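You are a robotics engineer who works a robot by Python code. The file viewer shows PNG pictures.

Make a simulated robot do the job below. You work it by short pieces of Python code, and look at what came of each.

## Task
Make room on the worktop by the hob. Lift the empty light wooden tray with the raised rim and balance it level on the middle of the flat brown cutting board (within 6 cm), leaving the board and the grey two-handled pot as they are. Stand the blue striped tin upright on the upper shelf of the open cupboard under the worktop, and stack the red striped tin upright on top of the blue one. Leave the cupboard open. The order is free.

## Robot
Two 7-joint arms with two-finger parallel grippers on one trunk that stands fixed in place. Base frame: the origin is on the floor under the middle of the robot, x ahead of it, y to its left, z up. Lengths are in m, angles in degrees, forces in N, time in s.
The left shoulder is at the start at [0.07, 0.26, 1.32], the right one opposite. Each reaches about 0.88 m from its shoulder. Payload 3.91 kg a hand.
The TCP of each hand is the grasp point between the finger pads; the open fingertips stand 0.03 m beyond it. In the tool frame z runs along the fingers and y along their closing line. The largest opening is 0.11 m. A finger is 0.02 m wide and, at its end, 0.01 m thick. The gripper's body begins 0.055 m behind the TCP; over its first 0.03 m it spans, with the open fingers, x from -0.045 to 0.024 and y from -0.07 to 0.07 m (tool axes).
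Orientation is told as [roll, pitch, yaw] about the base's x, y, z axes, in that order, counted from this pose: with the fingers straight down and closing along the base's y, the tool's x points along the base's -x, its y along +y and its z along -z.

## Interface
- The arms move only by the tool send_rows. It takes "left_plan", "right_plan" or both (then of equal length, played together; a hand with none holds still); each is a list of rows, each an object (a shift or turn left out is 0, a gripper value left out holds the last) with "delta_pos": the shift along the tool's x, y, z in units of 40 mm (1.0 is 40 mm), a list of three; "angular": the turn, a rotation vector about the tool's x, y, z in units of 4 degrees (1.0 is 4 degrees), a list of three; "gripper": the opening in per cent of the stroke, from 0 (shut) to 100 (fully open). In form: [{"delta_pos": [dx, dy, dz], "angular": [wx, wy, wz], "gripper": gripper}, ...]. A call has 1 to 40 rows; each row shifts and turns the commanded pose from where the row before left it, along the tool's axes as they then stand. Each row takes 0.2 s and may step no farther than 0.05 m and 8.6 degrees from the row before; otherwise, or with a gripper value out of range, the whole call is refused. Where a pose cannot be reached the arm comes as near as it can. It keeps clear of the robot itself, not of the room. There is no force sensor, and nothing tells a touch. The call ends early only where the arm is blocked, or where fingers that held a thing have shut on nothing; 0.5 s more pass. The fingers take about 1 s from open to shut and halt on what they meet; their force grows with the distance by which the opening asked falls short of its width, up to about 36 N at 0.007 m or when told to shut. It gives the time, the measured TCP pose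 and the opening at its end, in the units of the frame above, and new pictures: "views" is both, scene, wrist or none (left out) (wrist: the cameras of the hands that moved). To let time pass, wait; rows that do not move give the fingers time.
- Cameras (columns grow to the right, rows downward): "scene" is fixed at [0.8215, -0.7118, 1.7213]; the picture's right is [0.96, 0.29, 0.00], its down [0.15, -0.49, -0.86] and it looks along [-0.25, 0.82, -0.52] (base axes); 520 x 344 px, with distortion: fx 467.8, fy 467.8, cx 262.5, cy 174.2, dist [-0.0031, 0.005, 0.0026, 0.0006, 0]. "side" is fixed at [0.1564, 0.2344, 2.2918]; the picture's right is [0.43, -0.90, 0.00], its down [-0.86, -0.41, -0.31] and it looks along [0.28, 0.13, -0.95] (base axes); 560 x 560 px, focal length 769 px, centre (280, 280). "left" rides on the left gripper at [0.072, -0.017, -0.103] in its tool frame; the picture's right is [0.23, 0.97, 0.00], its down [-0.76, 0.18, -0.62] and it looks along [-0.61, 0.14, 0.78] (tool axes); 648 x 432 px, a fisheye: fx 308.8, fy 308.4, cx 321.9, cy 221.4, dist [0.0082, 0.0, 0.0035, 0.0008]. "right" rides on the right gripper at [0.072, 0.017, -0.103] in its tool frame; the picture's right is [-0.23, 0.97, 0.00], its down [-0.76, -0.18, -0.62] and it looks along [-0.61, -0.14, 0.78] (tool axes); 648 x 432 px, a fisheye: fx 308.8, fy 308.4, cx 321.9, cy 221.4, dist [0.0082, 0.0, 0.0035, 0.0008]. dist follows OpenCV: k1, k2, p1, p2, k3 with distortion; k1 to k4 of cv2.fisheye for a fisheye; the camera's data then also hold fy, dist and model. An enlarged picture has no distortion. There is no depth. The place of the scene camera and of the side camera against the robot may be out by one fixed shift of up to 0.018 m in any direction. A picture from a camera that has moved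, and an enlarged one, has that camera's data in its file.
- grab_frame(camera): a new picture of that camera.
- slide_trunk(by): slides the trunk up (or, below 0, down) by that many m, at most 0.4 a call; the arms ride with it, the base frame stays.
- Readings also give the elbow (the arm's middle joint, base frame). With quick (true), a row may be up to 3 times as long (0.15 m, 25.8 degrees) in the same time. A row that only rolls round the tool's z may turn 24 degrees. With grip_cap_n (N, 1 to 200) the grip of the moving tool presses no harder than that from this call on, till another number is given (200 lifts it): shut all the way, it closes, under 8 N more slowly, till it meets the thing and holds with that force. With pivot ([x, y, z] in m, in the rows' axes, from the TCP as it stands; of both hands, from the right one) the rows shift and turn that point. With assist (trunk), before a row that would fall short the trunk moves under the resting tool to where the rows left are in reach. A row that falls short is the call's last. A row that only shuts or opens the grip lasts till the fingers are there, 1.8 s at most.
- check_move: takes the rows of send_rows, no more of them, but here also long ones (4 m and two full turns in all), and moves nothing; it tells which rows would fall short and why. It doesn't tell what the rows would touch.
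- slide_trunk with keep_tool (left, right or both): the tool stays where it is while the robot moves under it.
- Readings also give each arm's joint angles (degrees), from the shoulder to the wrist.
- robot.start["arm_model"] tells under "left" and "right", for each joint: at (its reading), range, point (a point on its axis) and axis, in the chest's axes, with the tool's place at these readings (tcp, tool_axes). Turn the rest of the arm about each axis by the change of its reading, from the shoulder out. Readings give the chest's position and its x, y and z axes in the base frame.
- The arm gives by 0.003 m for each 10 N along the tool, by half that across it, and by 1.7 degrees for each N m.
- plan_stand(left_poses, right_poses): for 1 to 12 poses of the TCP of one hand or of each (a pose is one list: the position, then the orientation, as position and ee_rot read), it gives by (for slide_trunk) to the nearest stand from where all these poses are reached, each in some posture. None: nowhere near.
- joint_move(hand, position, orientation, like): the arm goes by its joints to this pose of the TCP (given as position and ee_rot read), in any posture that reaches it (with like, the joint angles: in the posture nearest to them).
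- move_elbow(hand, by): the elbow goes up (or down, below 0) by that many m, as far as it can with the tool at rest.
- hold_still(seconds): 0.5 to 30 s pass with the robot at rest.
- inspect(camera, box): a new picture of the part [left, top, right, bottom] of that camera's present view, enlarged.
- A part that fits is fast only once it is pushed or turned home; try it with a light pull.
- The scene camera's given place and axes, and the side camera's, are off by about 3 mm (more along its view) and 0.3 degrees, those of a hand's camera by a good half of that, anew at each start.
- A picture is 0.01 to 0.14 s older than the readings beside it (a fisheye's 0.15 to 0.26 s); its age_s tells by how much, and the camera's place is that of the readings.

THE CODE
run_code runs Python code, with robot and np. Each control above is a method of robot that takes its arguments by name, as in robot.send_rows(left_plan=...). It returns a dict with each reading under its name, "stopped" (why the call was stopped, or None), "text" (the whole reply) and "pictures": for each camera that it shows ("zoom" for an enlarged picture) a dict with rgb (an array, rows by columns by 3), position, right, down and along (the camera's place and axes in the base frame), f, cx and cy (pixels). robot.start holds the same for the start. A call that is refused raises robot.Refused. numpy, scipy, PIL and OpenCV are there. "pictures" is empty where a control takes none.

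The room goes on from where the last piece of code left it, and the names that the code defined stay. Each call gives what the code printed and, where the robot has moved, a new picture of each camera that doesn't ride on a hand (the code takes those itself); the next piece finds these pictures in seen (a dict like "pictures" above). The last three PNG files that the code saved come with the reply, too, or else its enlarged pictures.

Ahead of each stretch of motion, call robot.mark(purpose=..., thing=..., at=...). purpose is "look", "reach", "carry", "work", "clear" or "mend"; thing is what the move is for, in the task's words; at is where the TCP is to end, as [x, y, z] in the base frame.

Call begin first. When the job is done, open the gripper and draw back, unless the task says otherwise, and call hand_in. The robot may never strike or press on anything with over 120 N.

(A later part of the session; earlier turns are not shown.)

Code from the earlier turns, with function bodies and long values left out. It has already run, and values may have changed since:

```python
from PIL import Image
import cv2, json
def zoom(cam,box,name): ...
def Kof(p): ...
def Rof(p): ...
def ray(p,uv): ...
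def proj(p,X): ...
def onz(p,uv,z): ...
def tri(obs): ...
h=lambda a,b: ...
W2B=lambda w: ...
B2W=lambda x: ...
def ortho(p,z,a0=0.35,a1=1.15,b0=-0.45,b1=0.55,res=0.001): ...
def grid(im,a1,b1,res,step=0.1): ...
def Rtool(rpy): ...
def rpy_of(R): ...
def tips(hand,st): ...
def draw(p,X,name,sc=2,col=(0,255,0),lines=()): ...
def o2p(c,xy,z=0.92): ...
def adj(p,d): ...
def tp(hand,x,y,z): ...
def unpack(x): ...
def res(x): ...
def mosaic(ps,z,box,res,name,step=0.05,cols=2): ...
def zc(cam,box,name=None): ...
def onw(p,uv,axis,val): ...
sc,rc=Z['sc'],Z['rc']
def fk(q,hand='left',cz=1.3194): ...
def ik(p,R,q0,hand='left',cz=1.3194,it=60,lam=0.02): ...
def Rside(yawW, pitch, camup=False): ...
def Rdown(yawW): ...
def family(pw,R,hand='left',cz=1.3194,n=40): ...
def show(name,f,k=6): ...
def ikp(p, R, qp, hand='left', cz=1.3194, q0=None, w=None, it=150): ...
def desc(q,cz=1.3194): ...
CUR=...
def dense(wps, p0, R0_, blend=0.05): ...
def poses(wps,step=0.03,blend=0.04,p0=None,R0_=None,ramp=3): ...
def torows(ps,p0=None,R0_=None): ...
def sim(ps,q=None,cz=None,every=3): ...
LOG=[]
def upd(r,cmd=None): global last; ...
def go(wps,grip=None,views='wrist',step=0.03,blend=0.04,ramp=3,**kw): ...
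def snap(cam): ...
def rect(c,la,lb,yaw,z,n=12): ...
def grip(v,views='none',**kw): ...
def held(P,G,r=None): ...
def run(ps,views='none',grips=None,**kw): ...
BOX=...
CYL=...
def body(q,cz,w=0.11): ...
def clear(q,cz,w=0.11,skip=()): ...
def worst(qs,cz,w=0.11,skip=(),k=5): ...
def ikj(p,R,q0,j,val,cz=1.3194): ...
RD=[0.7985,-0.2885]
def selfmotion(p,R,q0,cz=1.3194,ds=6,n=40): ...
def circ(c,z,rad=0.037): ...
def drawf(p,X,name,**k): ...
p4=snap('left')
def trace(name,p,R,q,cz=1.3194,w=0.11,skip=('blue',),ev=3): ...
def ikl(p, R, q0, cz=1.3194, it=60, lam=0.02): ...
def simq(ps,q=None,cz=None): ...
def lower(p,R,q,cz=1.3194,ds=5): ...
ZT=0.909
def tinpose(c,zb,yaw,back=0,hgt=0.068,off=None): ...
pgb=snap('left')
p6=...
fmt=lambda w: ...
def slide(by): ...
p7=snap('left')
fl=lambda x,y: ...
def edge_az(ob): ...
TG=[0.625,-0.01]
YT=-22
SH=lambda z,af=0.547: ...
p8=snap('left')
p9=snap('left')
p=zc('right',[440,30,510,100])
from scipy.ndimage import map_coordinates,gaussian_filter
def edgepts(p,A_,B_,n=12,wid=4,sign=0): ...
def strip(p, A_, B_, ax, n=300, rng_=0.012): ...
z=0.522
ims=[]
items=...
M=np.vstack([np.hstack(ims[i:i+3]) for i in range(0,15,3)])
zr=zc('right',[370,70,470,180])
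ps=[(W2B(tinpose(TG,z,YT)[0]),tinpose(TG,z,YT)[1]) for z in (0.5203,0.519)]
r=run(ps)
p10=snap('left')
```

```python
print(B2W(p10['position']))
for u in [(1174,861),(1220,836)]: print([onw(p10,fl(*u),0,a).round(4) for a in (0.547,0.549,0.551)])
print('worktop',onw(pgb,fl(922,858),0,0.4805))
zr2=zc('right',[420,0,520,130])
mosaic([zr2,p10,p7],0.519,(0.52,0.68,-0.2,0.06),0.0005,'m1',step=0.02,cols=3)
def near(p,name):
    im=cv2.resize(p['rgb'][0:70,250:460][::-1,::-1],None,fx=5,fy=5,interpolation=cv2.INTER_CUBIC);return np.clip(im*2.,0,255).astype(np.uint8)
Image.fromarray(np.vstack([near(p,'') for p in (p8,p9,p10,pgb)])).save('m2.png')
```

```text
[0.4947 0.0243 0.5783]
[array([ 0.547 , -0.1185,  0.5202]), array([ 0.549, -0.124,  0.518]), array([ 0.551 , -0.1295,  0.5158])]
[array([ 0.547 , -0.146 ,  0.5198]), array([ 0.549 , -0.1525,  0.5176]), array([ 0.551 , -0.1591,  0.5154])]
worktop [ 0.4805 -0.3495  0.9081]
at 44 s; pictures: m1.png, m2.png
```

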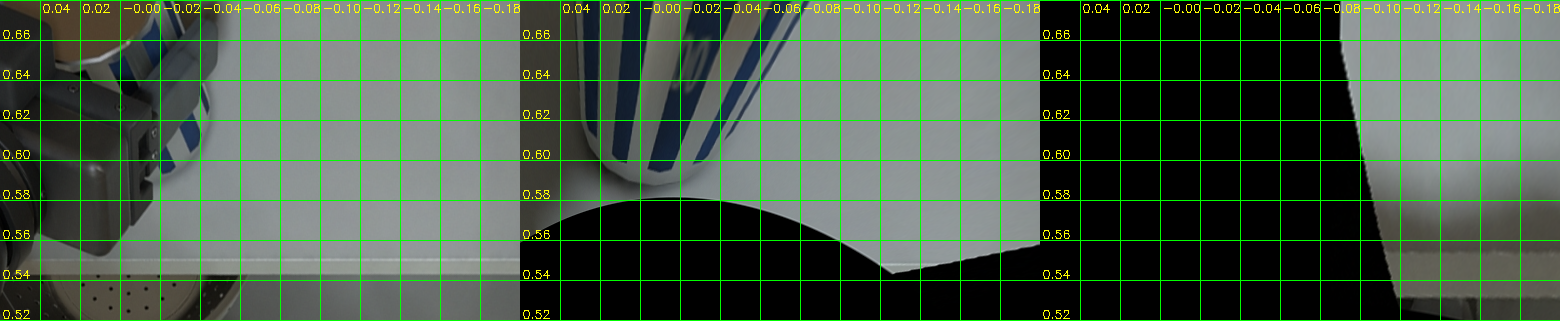

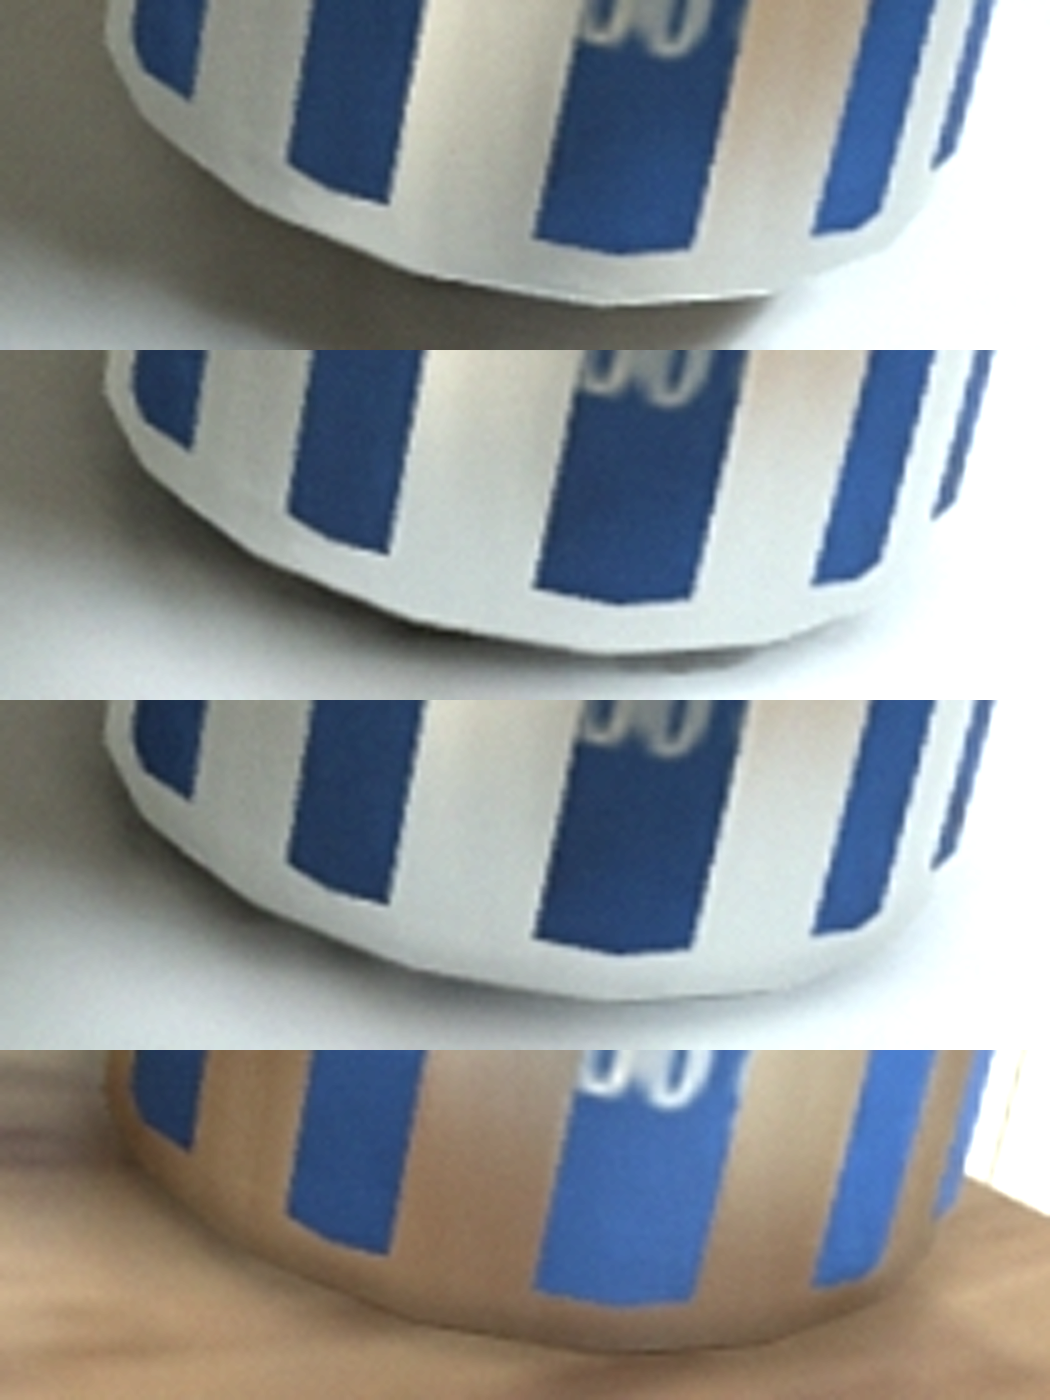

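```python
ZS=0.519
back_pose=tinpose(TG,ZS-0.012,YT,back=0.085)
PIT=20
OUTP=([0.375,-0.17,0.70],Rside(-60,20))
robot.mark(purpose='clear',thing='blue striped tin',at=W2B(OUTP[0]).tolist())
r=grip(100)
p11=snap('left');drawf(p11,[],'m1',lines=[circ(TG,ZS)])
CYL['blue']=(TG,0.037,ZS,ZS+0.11)
q,e=ikl(CUR['p'],CUR['R'],CUR['q'],CUR['cz'])
psA=poses([back_pose,OUTP],blend=0.03,step=0.035);qA=simq(psA,q);print(desc(qA[-1],1.079),fmt(worst(qA,1.079,k=5)),robot.check_move(left_plan=torows(psA))['text'])
print('slide',fmt(worst([qA[-1]]*13,np.linspace(1.08,1.32,13),k=4)))
YR=-38
for cz in (1.319,1.36):
    dz=cz-1.079
    psB=poses([([0.40,-0.17,1.0],Rside(-57,20)),tinpose(RD,ZT,YR,back=0.11),tinpose(RD,ZT,YR)],p0=psA[-1][0]+[0,0,dz],R0_=psA[-1][1],blend=0.03)
    qB=simq(psB,qA[-1],cz);print(cz,desc(qB[-1],cz),fmt(worst(qB,cz,k=7)))
    psC=poses([tinpose(RD,ZT+0.025,YR),tinpose([0.41,-0.2],ZT+0.03,-62),tinpose([0.397,-0.2],0.88,-64)],p0=psB[-1][0],R0_=psB[-1][1],blend=0.02)
    qC=simq(psC,qB[-1],cz);print(desc(qC[-1],cz),fmt(worst(qC,cz,0.074,['red'],k=5)))
    psD=poses([tinpose([0.52,-0.085],0.648,-42),tinpose(TG,0.645,YT)],p0=psC[-1][0]-[0,0,0.23],R0_=psC[-1][1],blend=0.05)
    qD=simq(psD,qC[-1],cz-0.23);print(desc(qD[-1],cz-0.23),fmt(worst(qD,cz-0.23,0.074,['red'],k=6)))
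```

```text
stopped None t 45.0 tcpW [ 0.6197 -0.0072  0.591 ] err mm [1.1 0.2 0. ] rot err [-0.14  0.06  0.14] w 0.1096 cz 1.0793
   q [-18.  20.  -6. 106.  24. -34.  20.] elb [0.267 0.282 0.731] j5 [0.402 0.097 0.681] j6 [0.466 0.054 0.685] tcp [ 0.619 -0.007  0.59 ] | right [ 0.3019 -0.2415  1.1018]
q [-25.  12. -29. 130.  18. -31.  -6.] elb [0.187 0.274 0.729] j5 [0.244 0.048 0.75 ] j6 [ 0.286 -0.015  0.765] tcp [ 0.375 -0.17   0.7  ] [('fin-blue', 0.014), ('pal-blue', 0.018), ('fin-shelf', 0.049), ('wri-blue', 0.051), ('cam-shelf', 0.069)] every row is in reach
slide [('fin-worktop', 0.031), ('pal-worktop', 0.075), ('fin-rail', 0.076), ('fin-door', 0.082)]
1.319 q [ 30.  18. -15.  73.   3. -33.  24.] elb [0.458 0.065 1.021] j5 [ 0.606 -0.116  1.03 ] j6 [ 0.654 -0.176  1.044] tcp [ 0.795 -0.286  0.979] [('pal-red', 0.01), ('cam-worktop', 0.012), ('fin-red', 0.014), ('elb-worktop', 0.019), ('upp-worktop', 0.039), ('fin-worktop', 0.04), ('wri-red', 0.045)]
q [-18.  15. -27. 129.  12. -36.   1.] elb [0.23  0.257 0.96 ] j5 [0.285 0.032 0.993] j6 [ 0.317 -0.035  1.015] tcp [ 0.395 -0.196  0.95 ] [('elb-worktop', 0.019), ('cam-worktop', 0.02), ('upp-worktop', 0.039), ('fin-worktop', 0.04), ('for-worktop', 0.048)]
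q [-20.  20.  -3. 123.  30. -38.  11.] elb [0.26  0.288 0.743] j5 [0.39  0.094 0.756] j6 [0.455 0.059 0.78 ] tcp [ 0.621 -0.008  0.715] [('wri-rail', 0.032), ('wri-worktop', 0.036), ('pal-rail', 0.048), ('fin-blue', 0.068), ('pal-worktop', 0.069), ('fin-door', 0.072)]
1.36 q [ 29.  16. -14.  66.   4. -26.  22.] elb [0.447 0.056 1.056] j5 [ 0.602 -0.119  1.038] j6 [ 0.654 -0.176  1.044] tcp [ 0.795 -0.286  0.979] [('pal-red', 0.01), ('cam-worktop', 0.012), ('fin-red', 0.014), ('wri-red', 0.045), ('fin-worktop', 0.052), ('cam-rail', 0.053), ('fin-jar', 0.055)]
q [-19.  15. -28. 122.  12. -28.   3.] elb [0.229 0.262 1.003] j5 [0.284 0.034 1.003] j6 [ 0.317 -0.035  1.015] tcp [ 0.395 -0.196  0.95 ] [('cam-worktop', 0.02), ('fin-worktop', 0.04), ('elb-worktop', 0.055), ('cam-rail', 0.061), ('fin-jar', 0.068)]
q [-20.  19.  -4. 116.  29. -31.  14.] elb [0.254 0.287 0.783] j5 [0.388 0.096 0.766] j6 [0.455 0.059 0.78 ] tcp [ 0.621 -0.008  0.715] [('wri-rail', 0.032), ('wri-worktop', 0.036), ('pal-rail', 0.048), ('fin-blue', 0.068), ('pal-worktop', 0.069), ('fin-door', 0.072)]
at 45 s; pictures: scene, side, m1.png
```

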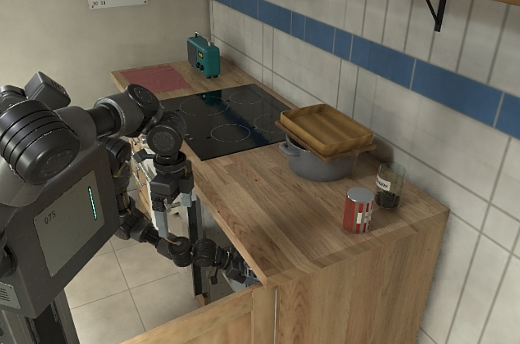

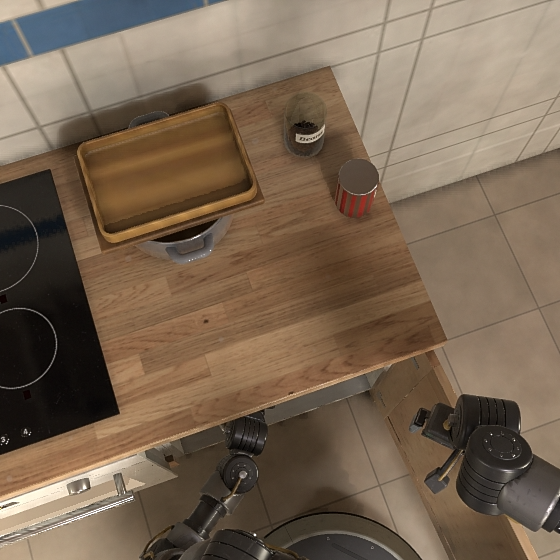

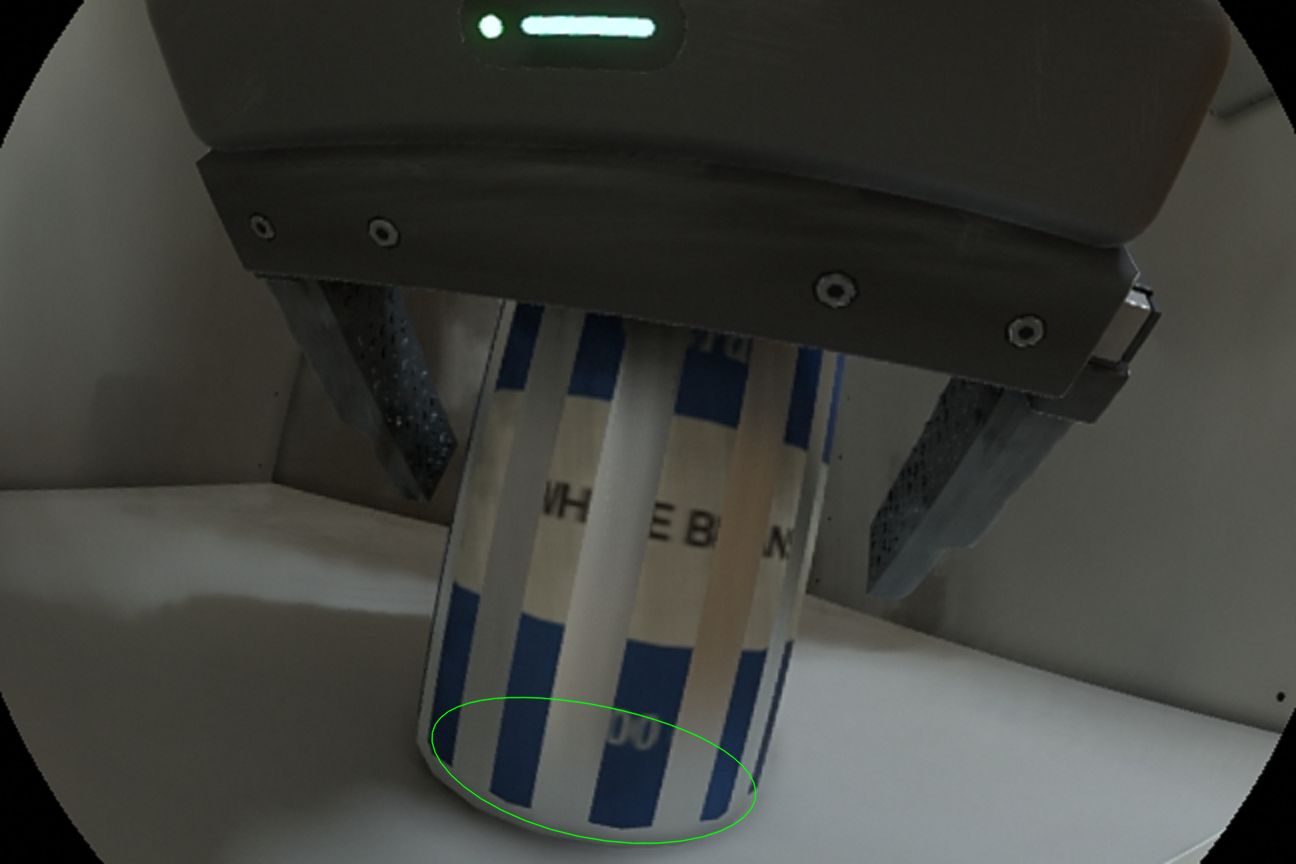

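```python
ZS=0.5185
OUTP=([0.378,-0.16,0.725],Rside(-55,20))
robot.mark(purpose='clear',thing='blue striped tin',at=W2B(OUTP[0]).tolist())
psA=poses([back_pose,OUTP],blend=0.03,step=0.035);qA=simq(psA,q);print(desc(qA[-1],1.079),fmt(worst(qA,1.079,k=5)))
r=run(psA)
p12=snap('left');drawf(p12,[],'m1',lines=[circ(TG,ZS),circ(TG,ZS+0.11)])
pr12=zc('right',[440,20,530,110]);draw(pr12,[],'m2',sc=1.5,lines=[circ(TG,ZS),circ(TG,ZS+0.11)])
q,e=ikl(CUR['p'],CUR['R'],CUR['q'],CUR['cz'])
print('slide',fmt(worst([q]*15,np.linspace(1.08,1.36,15),k=4)))
```

```text
q [-27.   7. -28. 135.  24. -34. -14.] elb [0.152 0.26  0.73 ] j5 [0.224 0.041 0.772] j6 [ 0.276 -0.014  0.79 ] tcp [ 0.378 -0.16   0.725] [('fin-blue', 0.014), ('pal-blue', 0.018), ('fin-shelf', 0.049), ('wri-blue', 0.051), ('cam-shelf', 0.069)]
stopped None t 48.1 tcpW [ 0.378  -0.1612  0.724 ] err mm [ 0.  -1.2 -1. ] rot err [-0.   -0.17 -0.12] w 0.1096 cz 1.0791
   q [-27.   7. -28. 135.  23. -34. -14.] elb [0.152 0.261 0.731] j5 [0.225 0.042 0.771] j6 [ 0.276 -0.013  0.789] tcp [ 0.379 -0.159  0.724] | right [ 0.3024 -0.2417  1.1025]
slide [('fin-worktop', 0.03), ('fin-rail', 0.074), ('pal-worktop', 0.079), ('fin-door', 0.088)]
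at 48 s; pictures: scene, side, m1.png, m2.png
```

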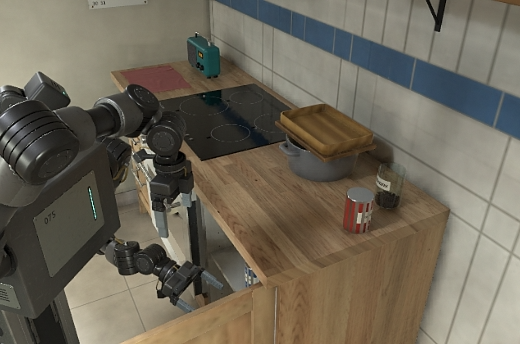

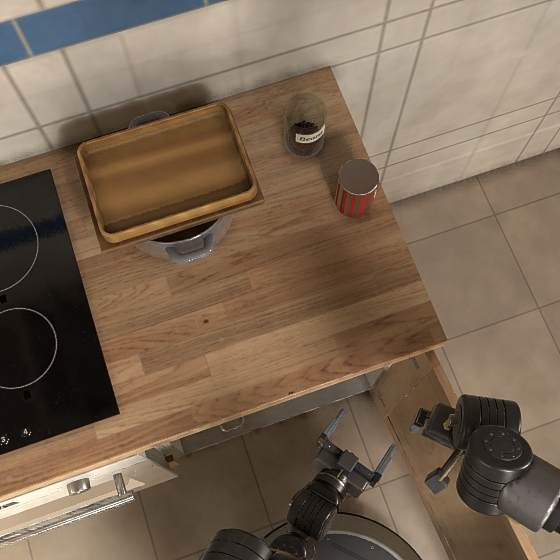

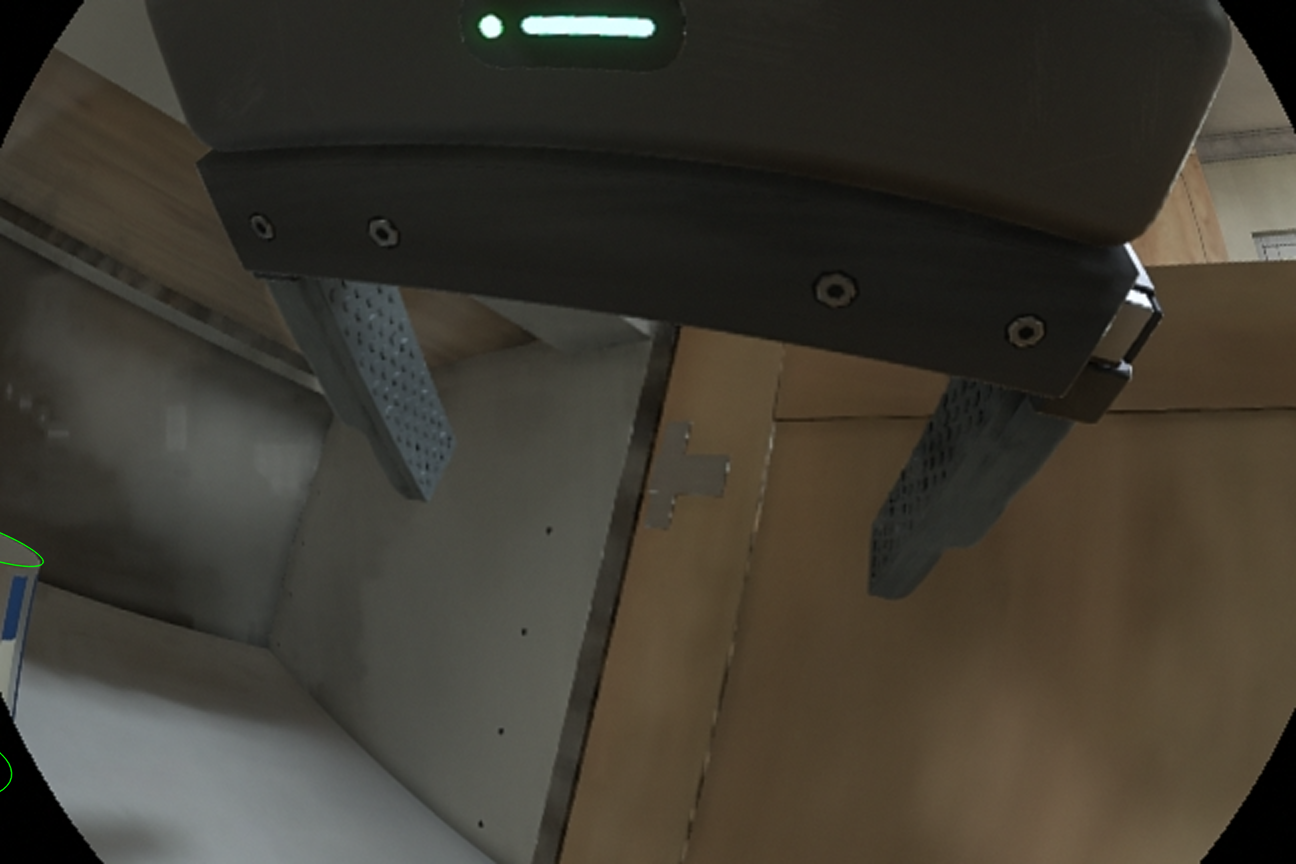

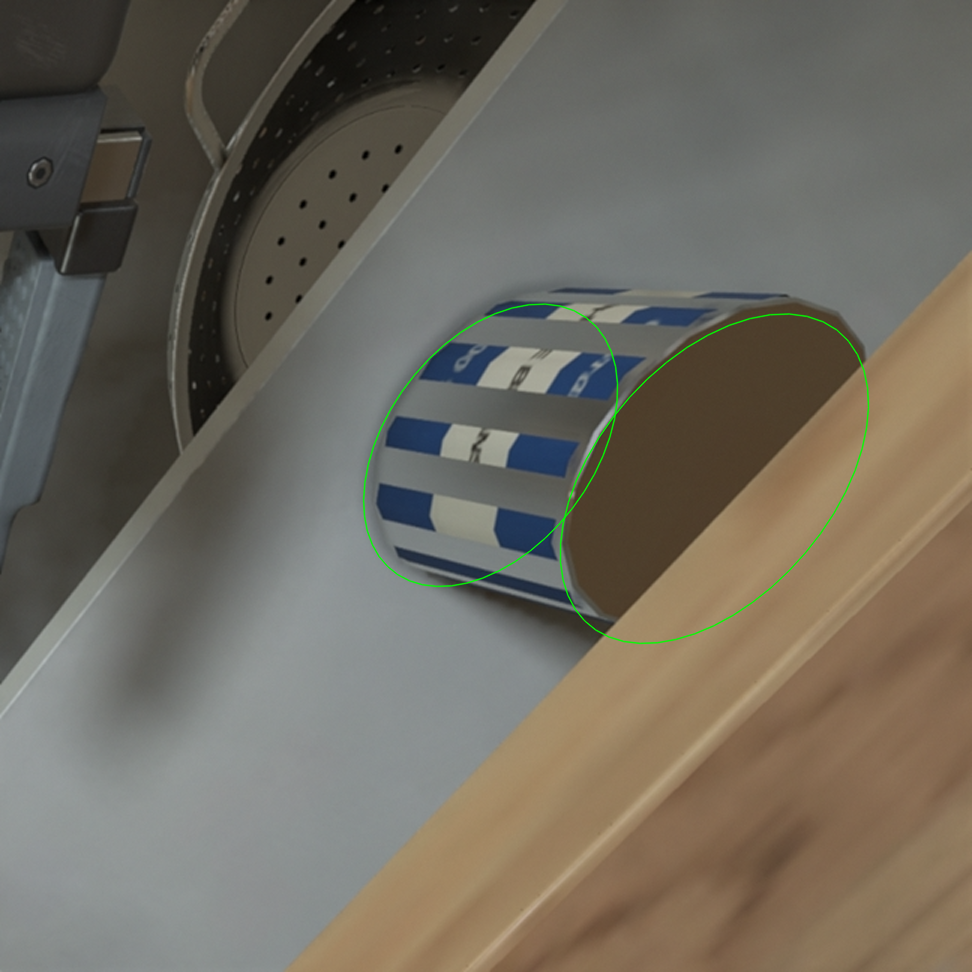

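```python
print('rail',onw(p12,fl(650,336),1,-0.311),onw(p12,fl(560,351),1,-0.311))
YR=-38;HR=0.072;PIT=20
robot.mark(purpose='reach',thing='red striped tin',at=W2B(tinpose(RD,ZT,YR,hgt=HR)[0]).tolist())
r=slide(0.275)
q,e=ikl(CUR['p'],CUR['R'],CUR['q'],CUR['cz'])
psB=poses([tinpose(RD,ZT-0.012,YR,back=0.095,hgt=HR)],step=0.04)
qB=simq(psB,q);w_=worst(qB,CUR['cz'],k=6);print(desc(qB[-1],CUR['cz']),fmt(w_))
if w_[0][1][0]>0.02 and not r['stopped']:
    r=run(psB)
    p13=snap('left');drawf(p13,[],'m1',lines=[circ(RD,ZT),circ(RD,ZT+0.11)])
```

```text
rail [ 0.5416 -0.311   0.8553] [ 0.6272 -0.311   0.8564]
stopped None t 52.1 tcpW [ 0.3772 -0.1606  0.9978] err mm [-0.8 -0.6 -2.2] rot err [-0.   -0.17 -0.12] w 0.1096 cz 1.3552
   q [-27.   7. -28. 135.  24. -34. -14.] elb [0.155 0.262 1.007] j5 [0.225 0.042 1.046] j6 [ 0.277 -0.013  1.064] tcp [ 0.379 -0.159  0.999] | right [ 0.3019 -0.2421  1.3764]
q [ 16.  19. -13.  93.   7. -39.  21.] elb [0.406 0.129 1.017] j5 [ 0.538 -0.063  1.046] j6 [ 0.584 -0.121  1.068] tcp [ 0.724 -0.231  1.003] [('cam-worktop', 0.035), ('fin-red', 0.049), ('elb-worktop', 0.051), ('fin-traybrd', 0.069), ('for-worktop', 0.071), ('upp-worktop', 0.071)]
stopped None t 55.0 tcpW [ 0.724  -0.2309  1.0036] err mm [-0.4 -0.2  0.4] rot err [-0.26 -0.05 -0.37] w 0.1096 cz 1.3552
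   q [ 15.  19. -11.  93.   6. -39.  20.] elb [0.404 0.127 1.016] j5 [ 0.539 -0.061  1.046] j6 [ 0.585 -0.119  1.069] tcp [ 0.726 -0.23   1.004] | right [ 0.3029 -0.2401  1.3762]
at 55 s; pictures: scene, side, m1.png
```

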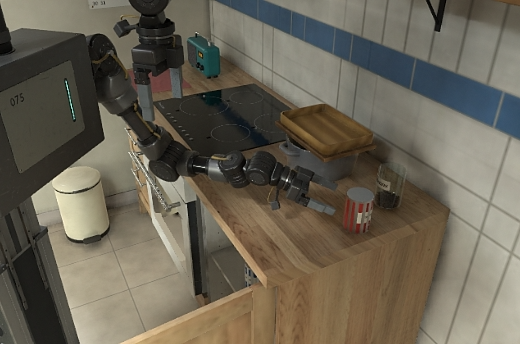

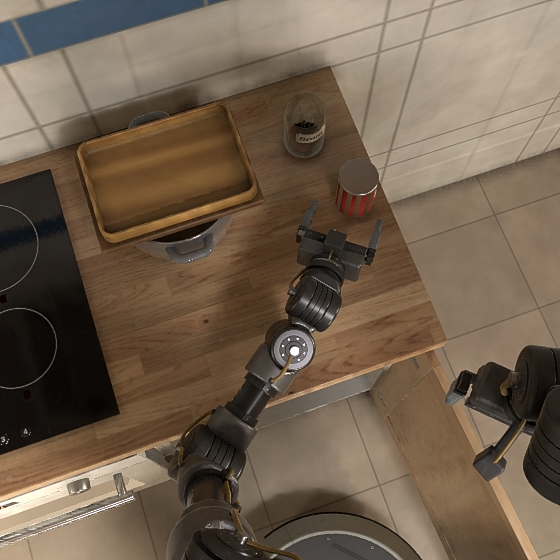

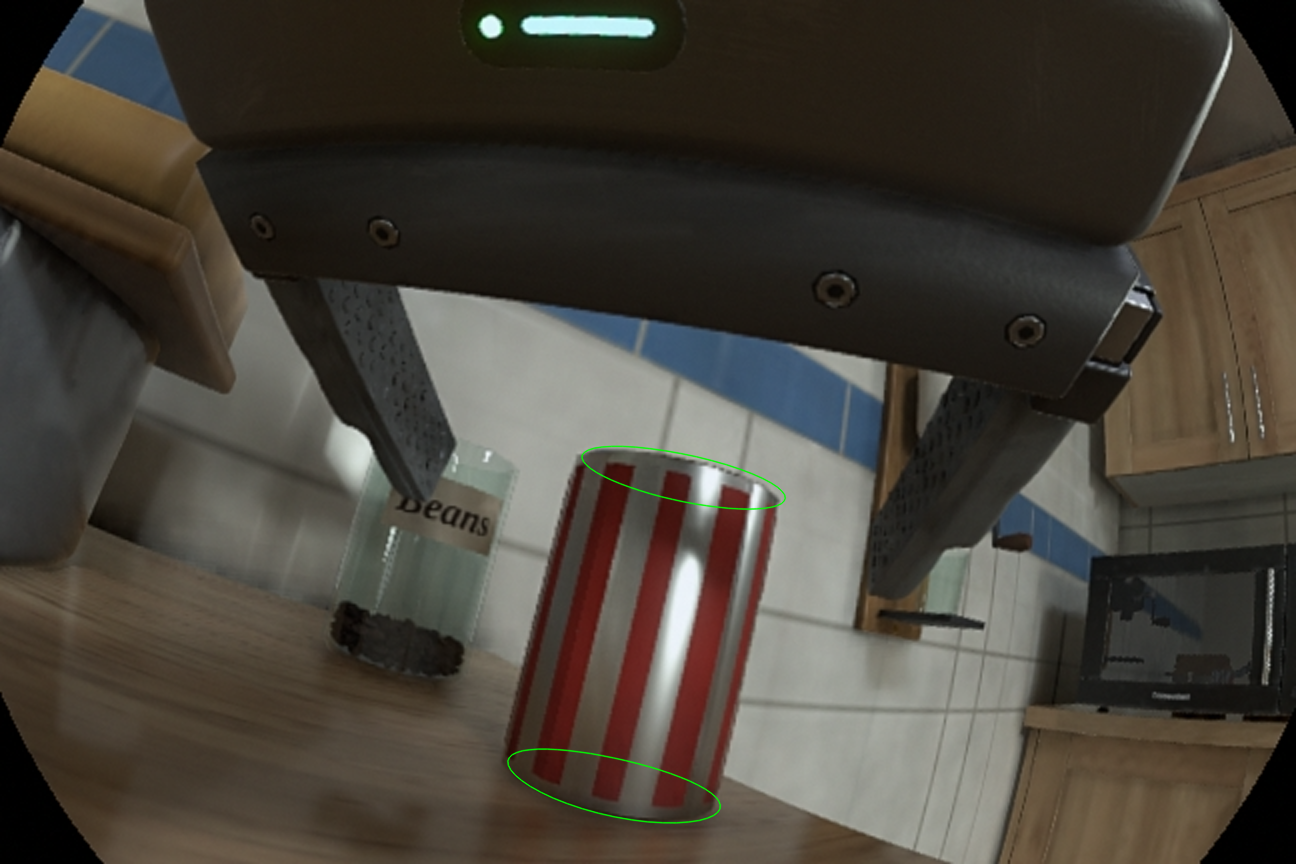

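```python
RD=[0.799,-0.288]
r=go([tinpose(RD,ZT,YR,hgt=HR)],step=0.024,views='none')
p14=snap('left')
if r and not r['stopped']:
    r=grip(0)
pgr=snap('left');drawf(p14,[],'m1',lines=[circ(RD,ZT),circ(RD,0.95)]);drawf(pgr,[],'m2',lines=[circ(RD,ZT),circ(RD,0.95)])
p=zc('scene',[260,150,410,260]);draw(p,[],'m3')
qGR=CUR['q'].copy();czGR=CUR['cz']
```

```text
stopped None t 56.8 tcpW [ 0.7959 -0.2855  0.9827] err mm [ 0.6 -0.4 -0. ] rot err [-0.14 -0.02 -0.18] w 0.1096 cz 1.3552
   q [ 29.  15. -12.  68.   3. -27.  20.] elb [0.446 0.056 1.05 ] j5 [ 0.604 -0.117  1.041] j6 [ 0.656 -0.174  1.048] tcp [ 0.796 -0.285  0.984] | right [ 0.303  -0.2405  1.3762]
stopped None t 58.4 tcpW [ 0.7958 -0.285   0.9825] err mm [ 0.5  0.1 -0.2] rot err [-0.12 -0.04  0.11] w 0.0734 cz 1.3552
   q [ 29.  15. -12.  68.   3. -27.  20.] elb [0.445 0.055 1.05 ] j5 [ 0.602 -0.119  1.04 ] j6 [ 0.655 -0.175  1.048] tcp [ 0.795 -0.285  0.983] | right [ 0.3032 -0.2404  1.3762]
at 58 s; pictures: scene, side, m1.png, m2.png, m3.png
```

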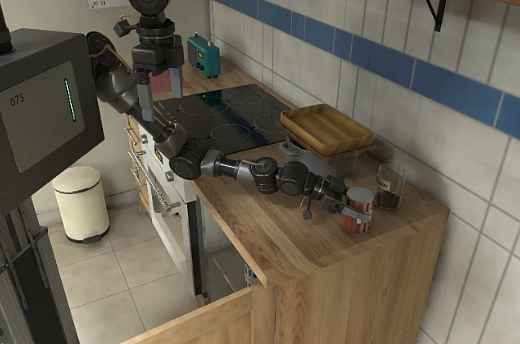

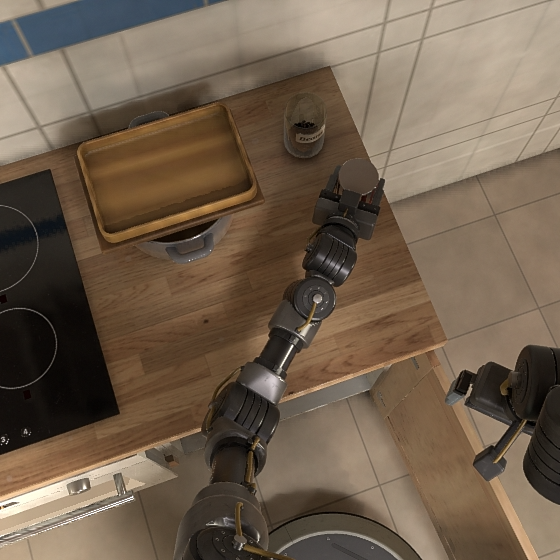

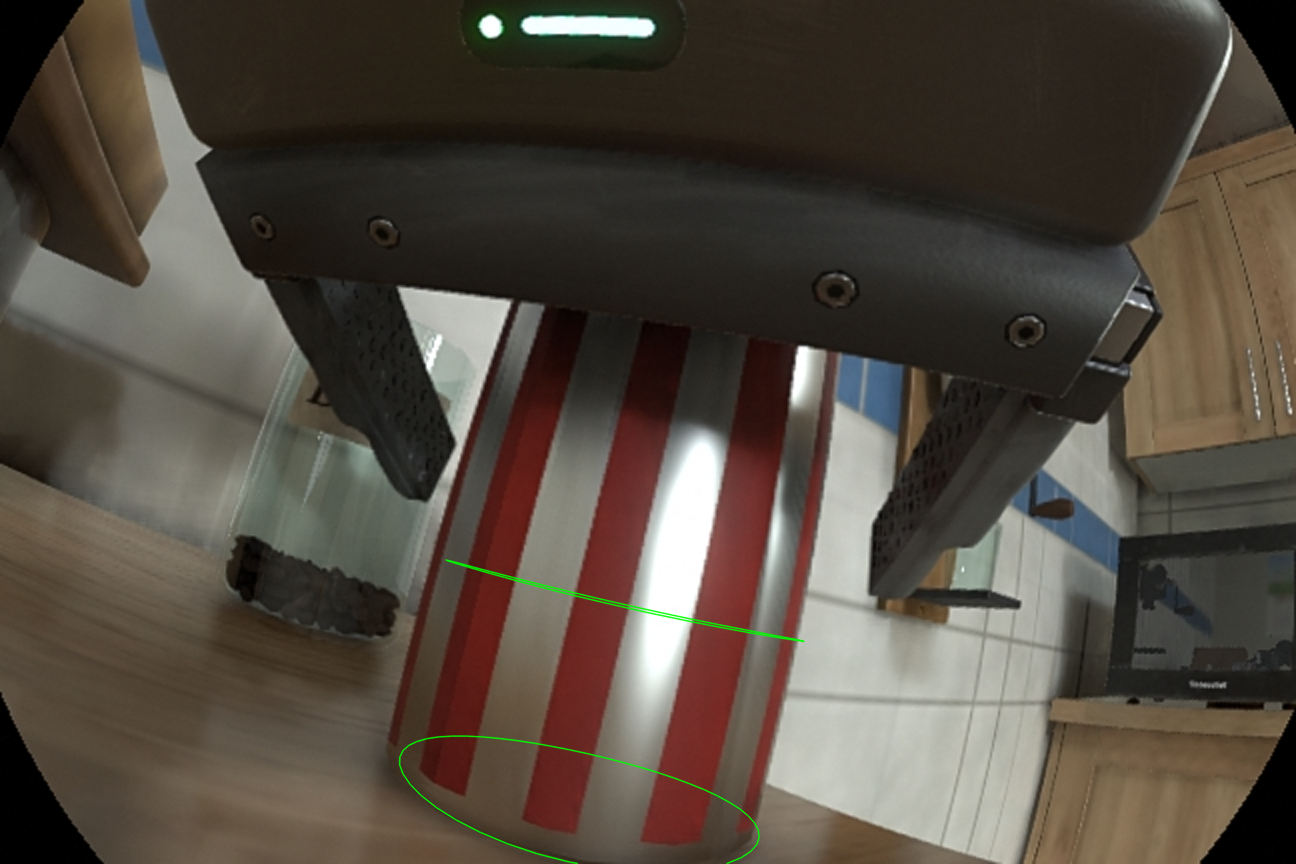

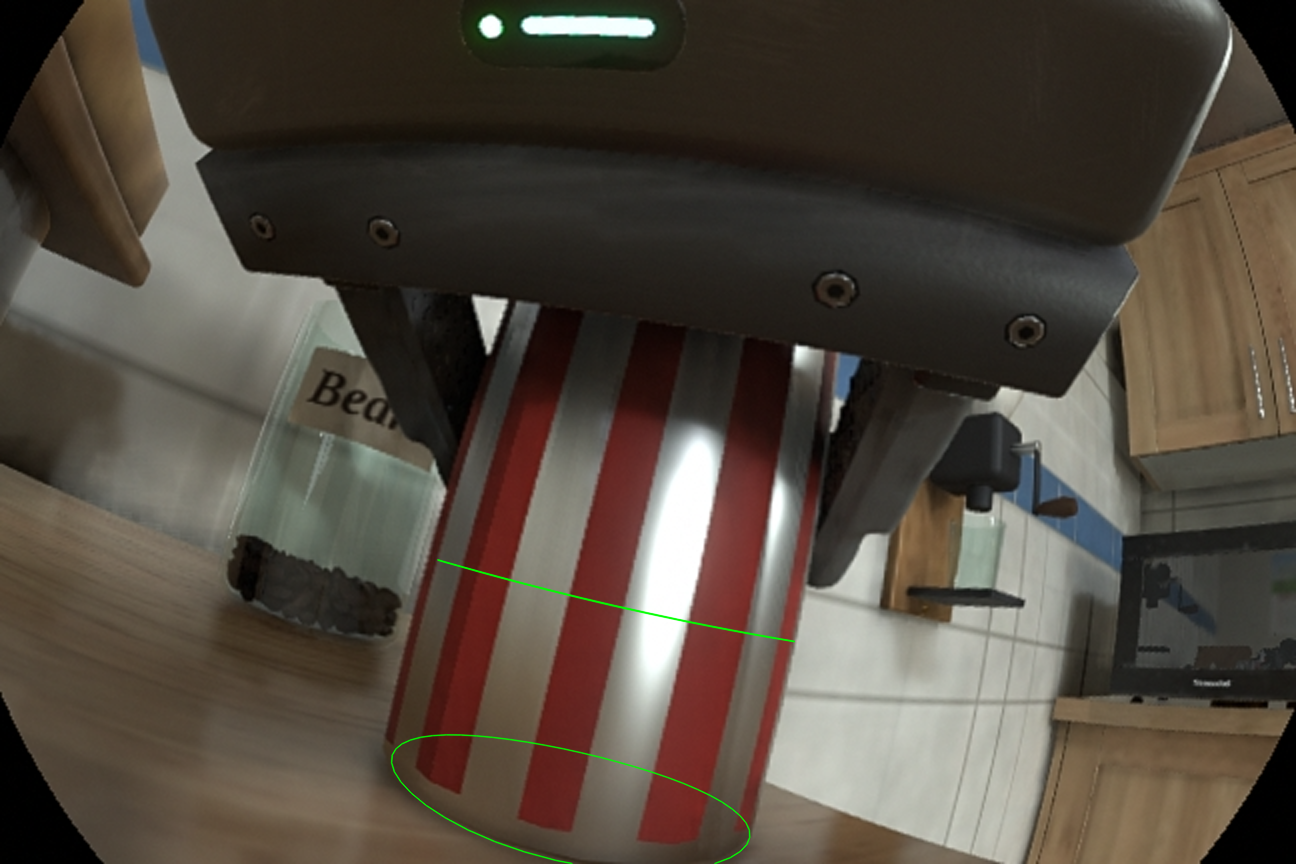

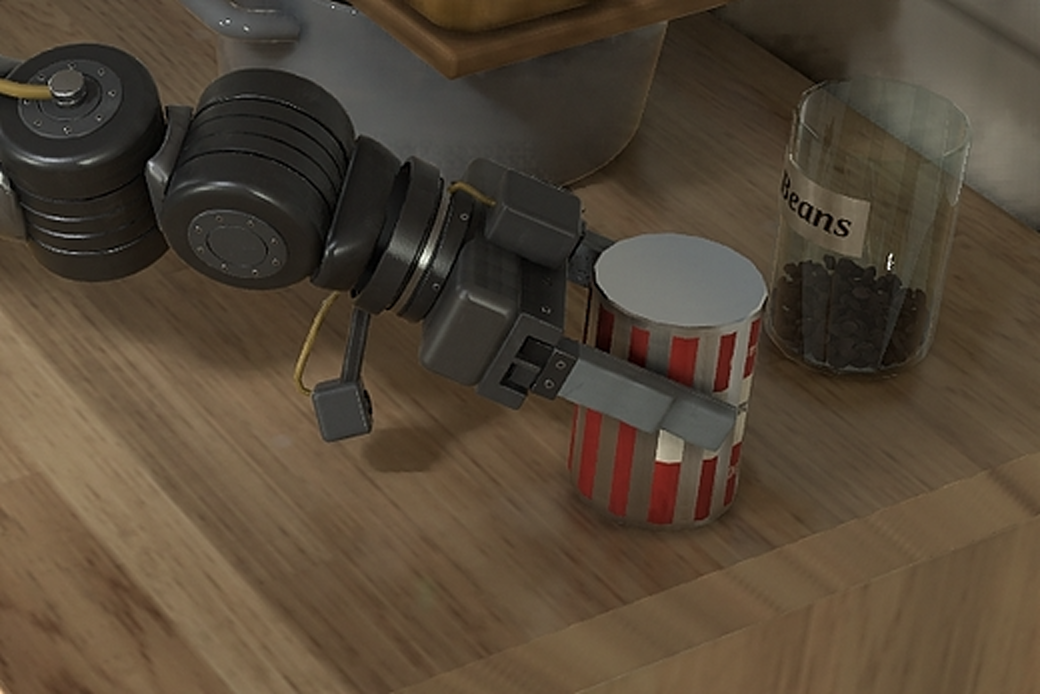

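```python
tr=lambda c,z,y,back=0:tinpose(c,z,y,back=back,hgt=HR)
ZB=ZS+0.11
BOX['rail']=([0.53,-0.31,0.85],[1.1,0.245,0.868])
robot.mark(purpose='carry',thing='red striped tin',at=W2B(tr(TG,ZB,YT)[0]).tolist())
q,e=ikl(CUR['p'],CUR['R'],CUR['q'],CUR['cz'])
psC=poses([tr([RD[0]-0.004,RD[1]+0.002],ZT+0.035,YR),tr([0.397,-0.18],ZT+0.03,-60)],blend=0.022,step=0.035)
qC=simq(psC,q);print(desc(qC[-1],CUR['cz']),fmt(worst(qC,CUR['cz'],0.074,['red'],k=5)))
r=run(psC)
p15=snap('left');drawf(p15,[],'m1')
q,e=ikl(CUR['p'],CUR['R'],CUR['q'],CUR['cz'])
print('slide',fmt(worst([q]*15,np.linspace(1.355,1.07,15),0.074,['red'],k=5)))
psD=poses([tr([0.52,-0.085],0.652,-41),tr(TG,ZB+0.015,YT)],p0=CUR['p']-[0,0,0.275],blend=0.06)
qD=simq(psD,q,1.08);print(desc(qD[-1],1.08),fmt(worst(qD,1.08,0.074,['red'],k=8)))
```

```text
q [-22.  11. -25. 135.  14. -40.  -6.] elb [0.193 0.256 0.998] j5 [0.265 0.039 1.051] j6 [ 0.305 -0.021  1.078] tcp [ 0.395 -0.176  1.013] [('cam-worktop', 0.025), ('elb-worktop', 0.052), ('fin-worktop', 0.065), ('cam-rail', 0.066), ('fin-jar', 0.068)]
stopped None t 62.4 tcpW [ 0.3946 -0.1753  1.0141] err mm [-0.   0.6  1.4] rot err [ 0.28 -0.08 -0.04] w 0.0734 cz 1.3553
   q [-22.  11. -25. 135.  14. -41.  -6.] elb [0.194 0.256 0.998] j5 [0.266 0.04  1.052] j6 [ 0.306 -0.021  1.079] tcp [ 0.395 -0.175  1.014] | right [ 0.3031 -0.2405  1.3762]
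slide [('fin-worktop', 0.027), ('pal-worktop', 0.055), ('fin-rail', 0.077), ('fin-door', 0.085), ('wri-worktop', 0.097)]
q [-19.  19.  -1. 125.  28. -40.   9.] elb [0.256 0.283 0.732] j5 [0.391 0.093 0.756] j6 [0.455 0.059 0.782] tcp [ 0.621 -0.008  0.717] [('wri-worktop', 0.034), ('wri-rail', 0.036), ('pal-rail', 0.05), ('pal-worktop', 0.062), ('fin-blue', 0.071), ('elb-ovenh', 0.076), ('for-ovenh', 0.085), ('fin-door', 0.089)]
at 62 s; pictures: scene, side, m1.png
```

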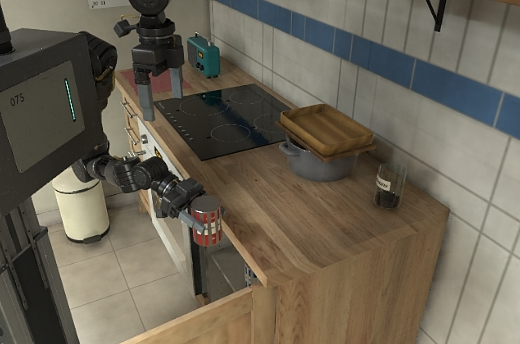

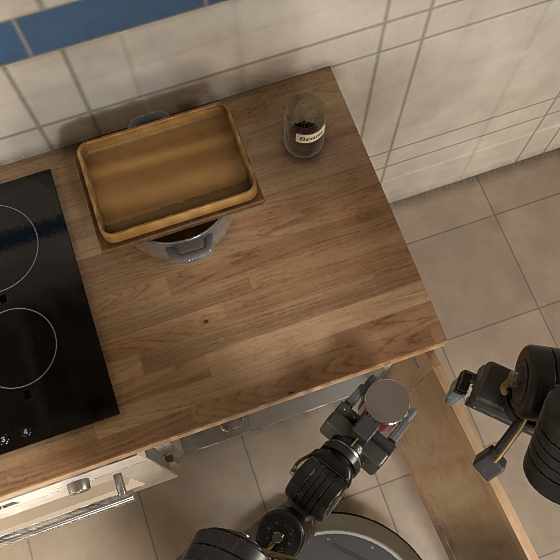

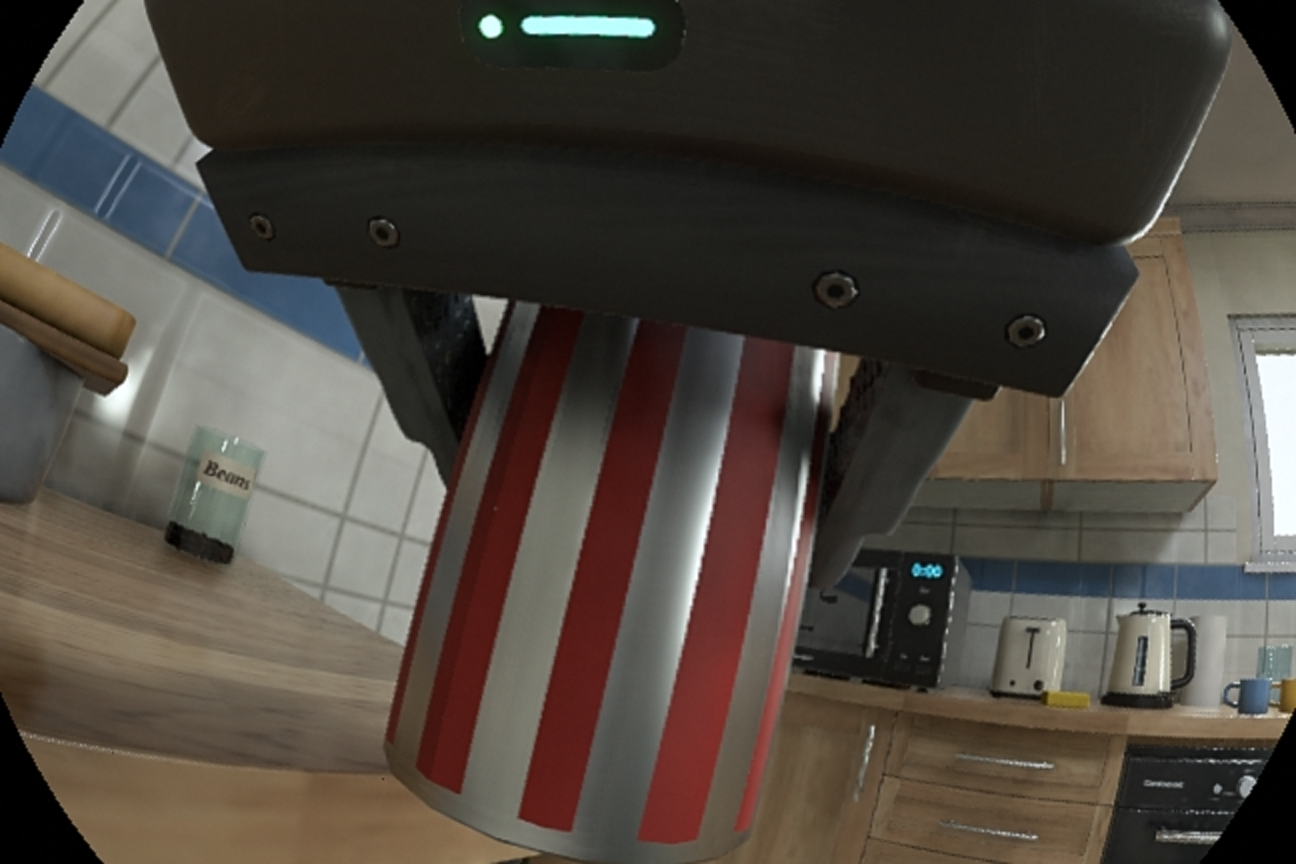

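```python
r=slide(-0.276)
q,e=ikl(CUR['p'],CUR['R'],CUR['q'],CUR['cz'])
psD=poses([tr([0.52,-0.085],0.652,-41),tr(TG,ZB+0.013,YT)],blend=0.06,step=0.03)
qD=simq(psD,q);w_=worst(qD,CUR['cz'],0.074,['red'],k=4);print(fmt(w_))
if not r['stopped'] and w_[0][1][0]>0.02 and np.linalg.norm(np.array(r['left_position'])-CUR['p'])<0.004:
    r=run(psD)
    p16=snap('left');drawf(p16,[],'m1',lines=[circ(TG,ZB)])
    pr16=zc('right',[440,20,530,110]);draw(pr16,[],'m2',sc=1.5)
    p=zc('scene',[170,210,280,300]);draw(p,[],'m3')
```

```text
stopped None t 66.3 tcpW [ 0.3948 -0.1746  0.7367] err mm [ 0.1  1.3 -0. ] rot err [ 0.28 -0.08 -0.04] w 0.0734 cz 1.0791
   q [-22.  11. -25. 136.  16. -41.  -6.] elb [0.198 0.257 0.722] j5 [0.265 0.039 0.777] j6 [ 0.306 -0.021  0.804] tcp [ 0.395 -0.175  0.738] | right [ 0.3026 -0.2421  1.1011]
[('wri-worktop', 0.035), ('wri-rail', 0.037), ('pal-rail', 0.052), ('pal-worktop', 0.063)]
stopped None t 69.3 tcpW [ 0.6203 -0.0074  0.7142] err mm [-0.3  0.8 -1. ] rot err [0.05 0.3  0.21] w 0.0734 cz 1.0786
   q [-19.  19.  -2. 124.  28. -41.  10.] elb [0.259 0.284 0.731] j5 [0.393 0.094 0.754] j6 [0.457 0.059 0.781] tcp [ 0.623 -0.007  0.715] | right [ 0.3018 -0.2404  1.1011]
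at 69 s; pictures: scene, side, m1.png, m2.png, m3.png
```

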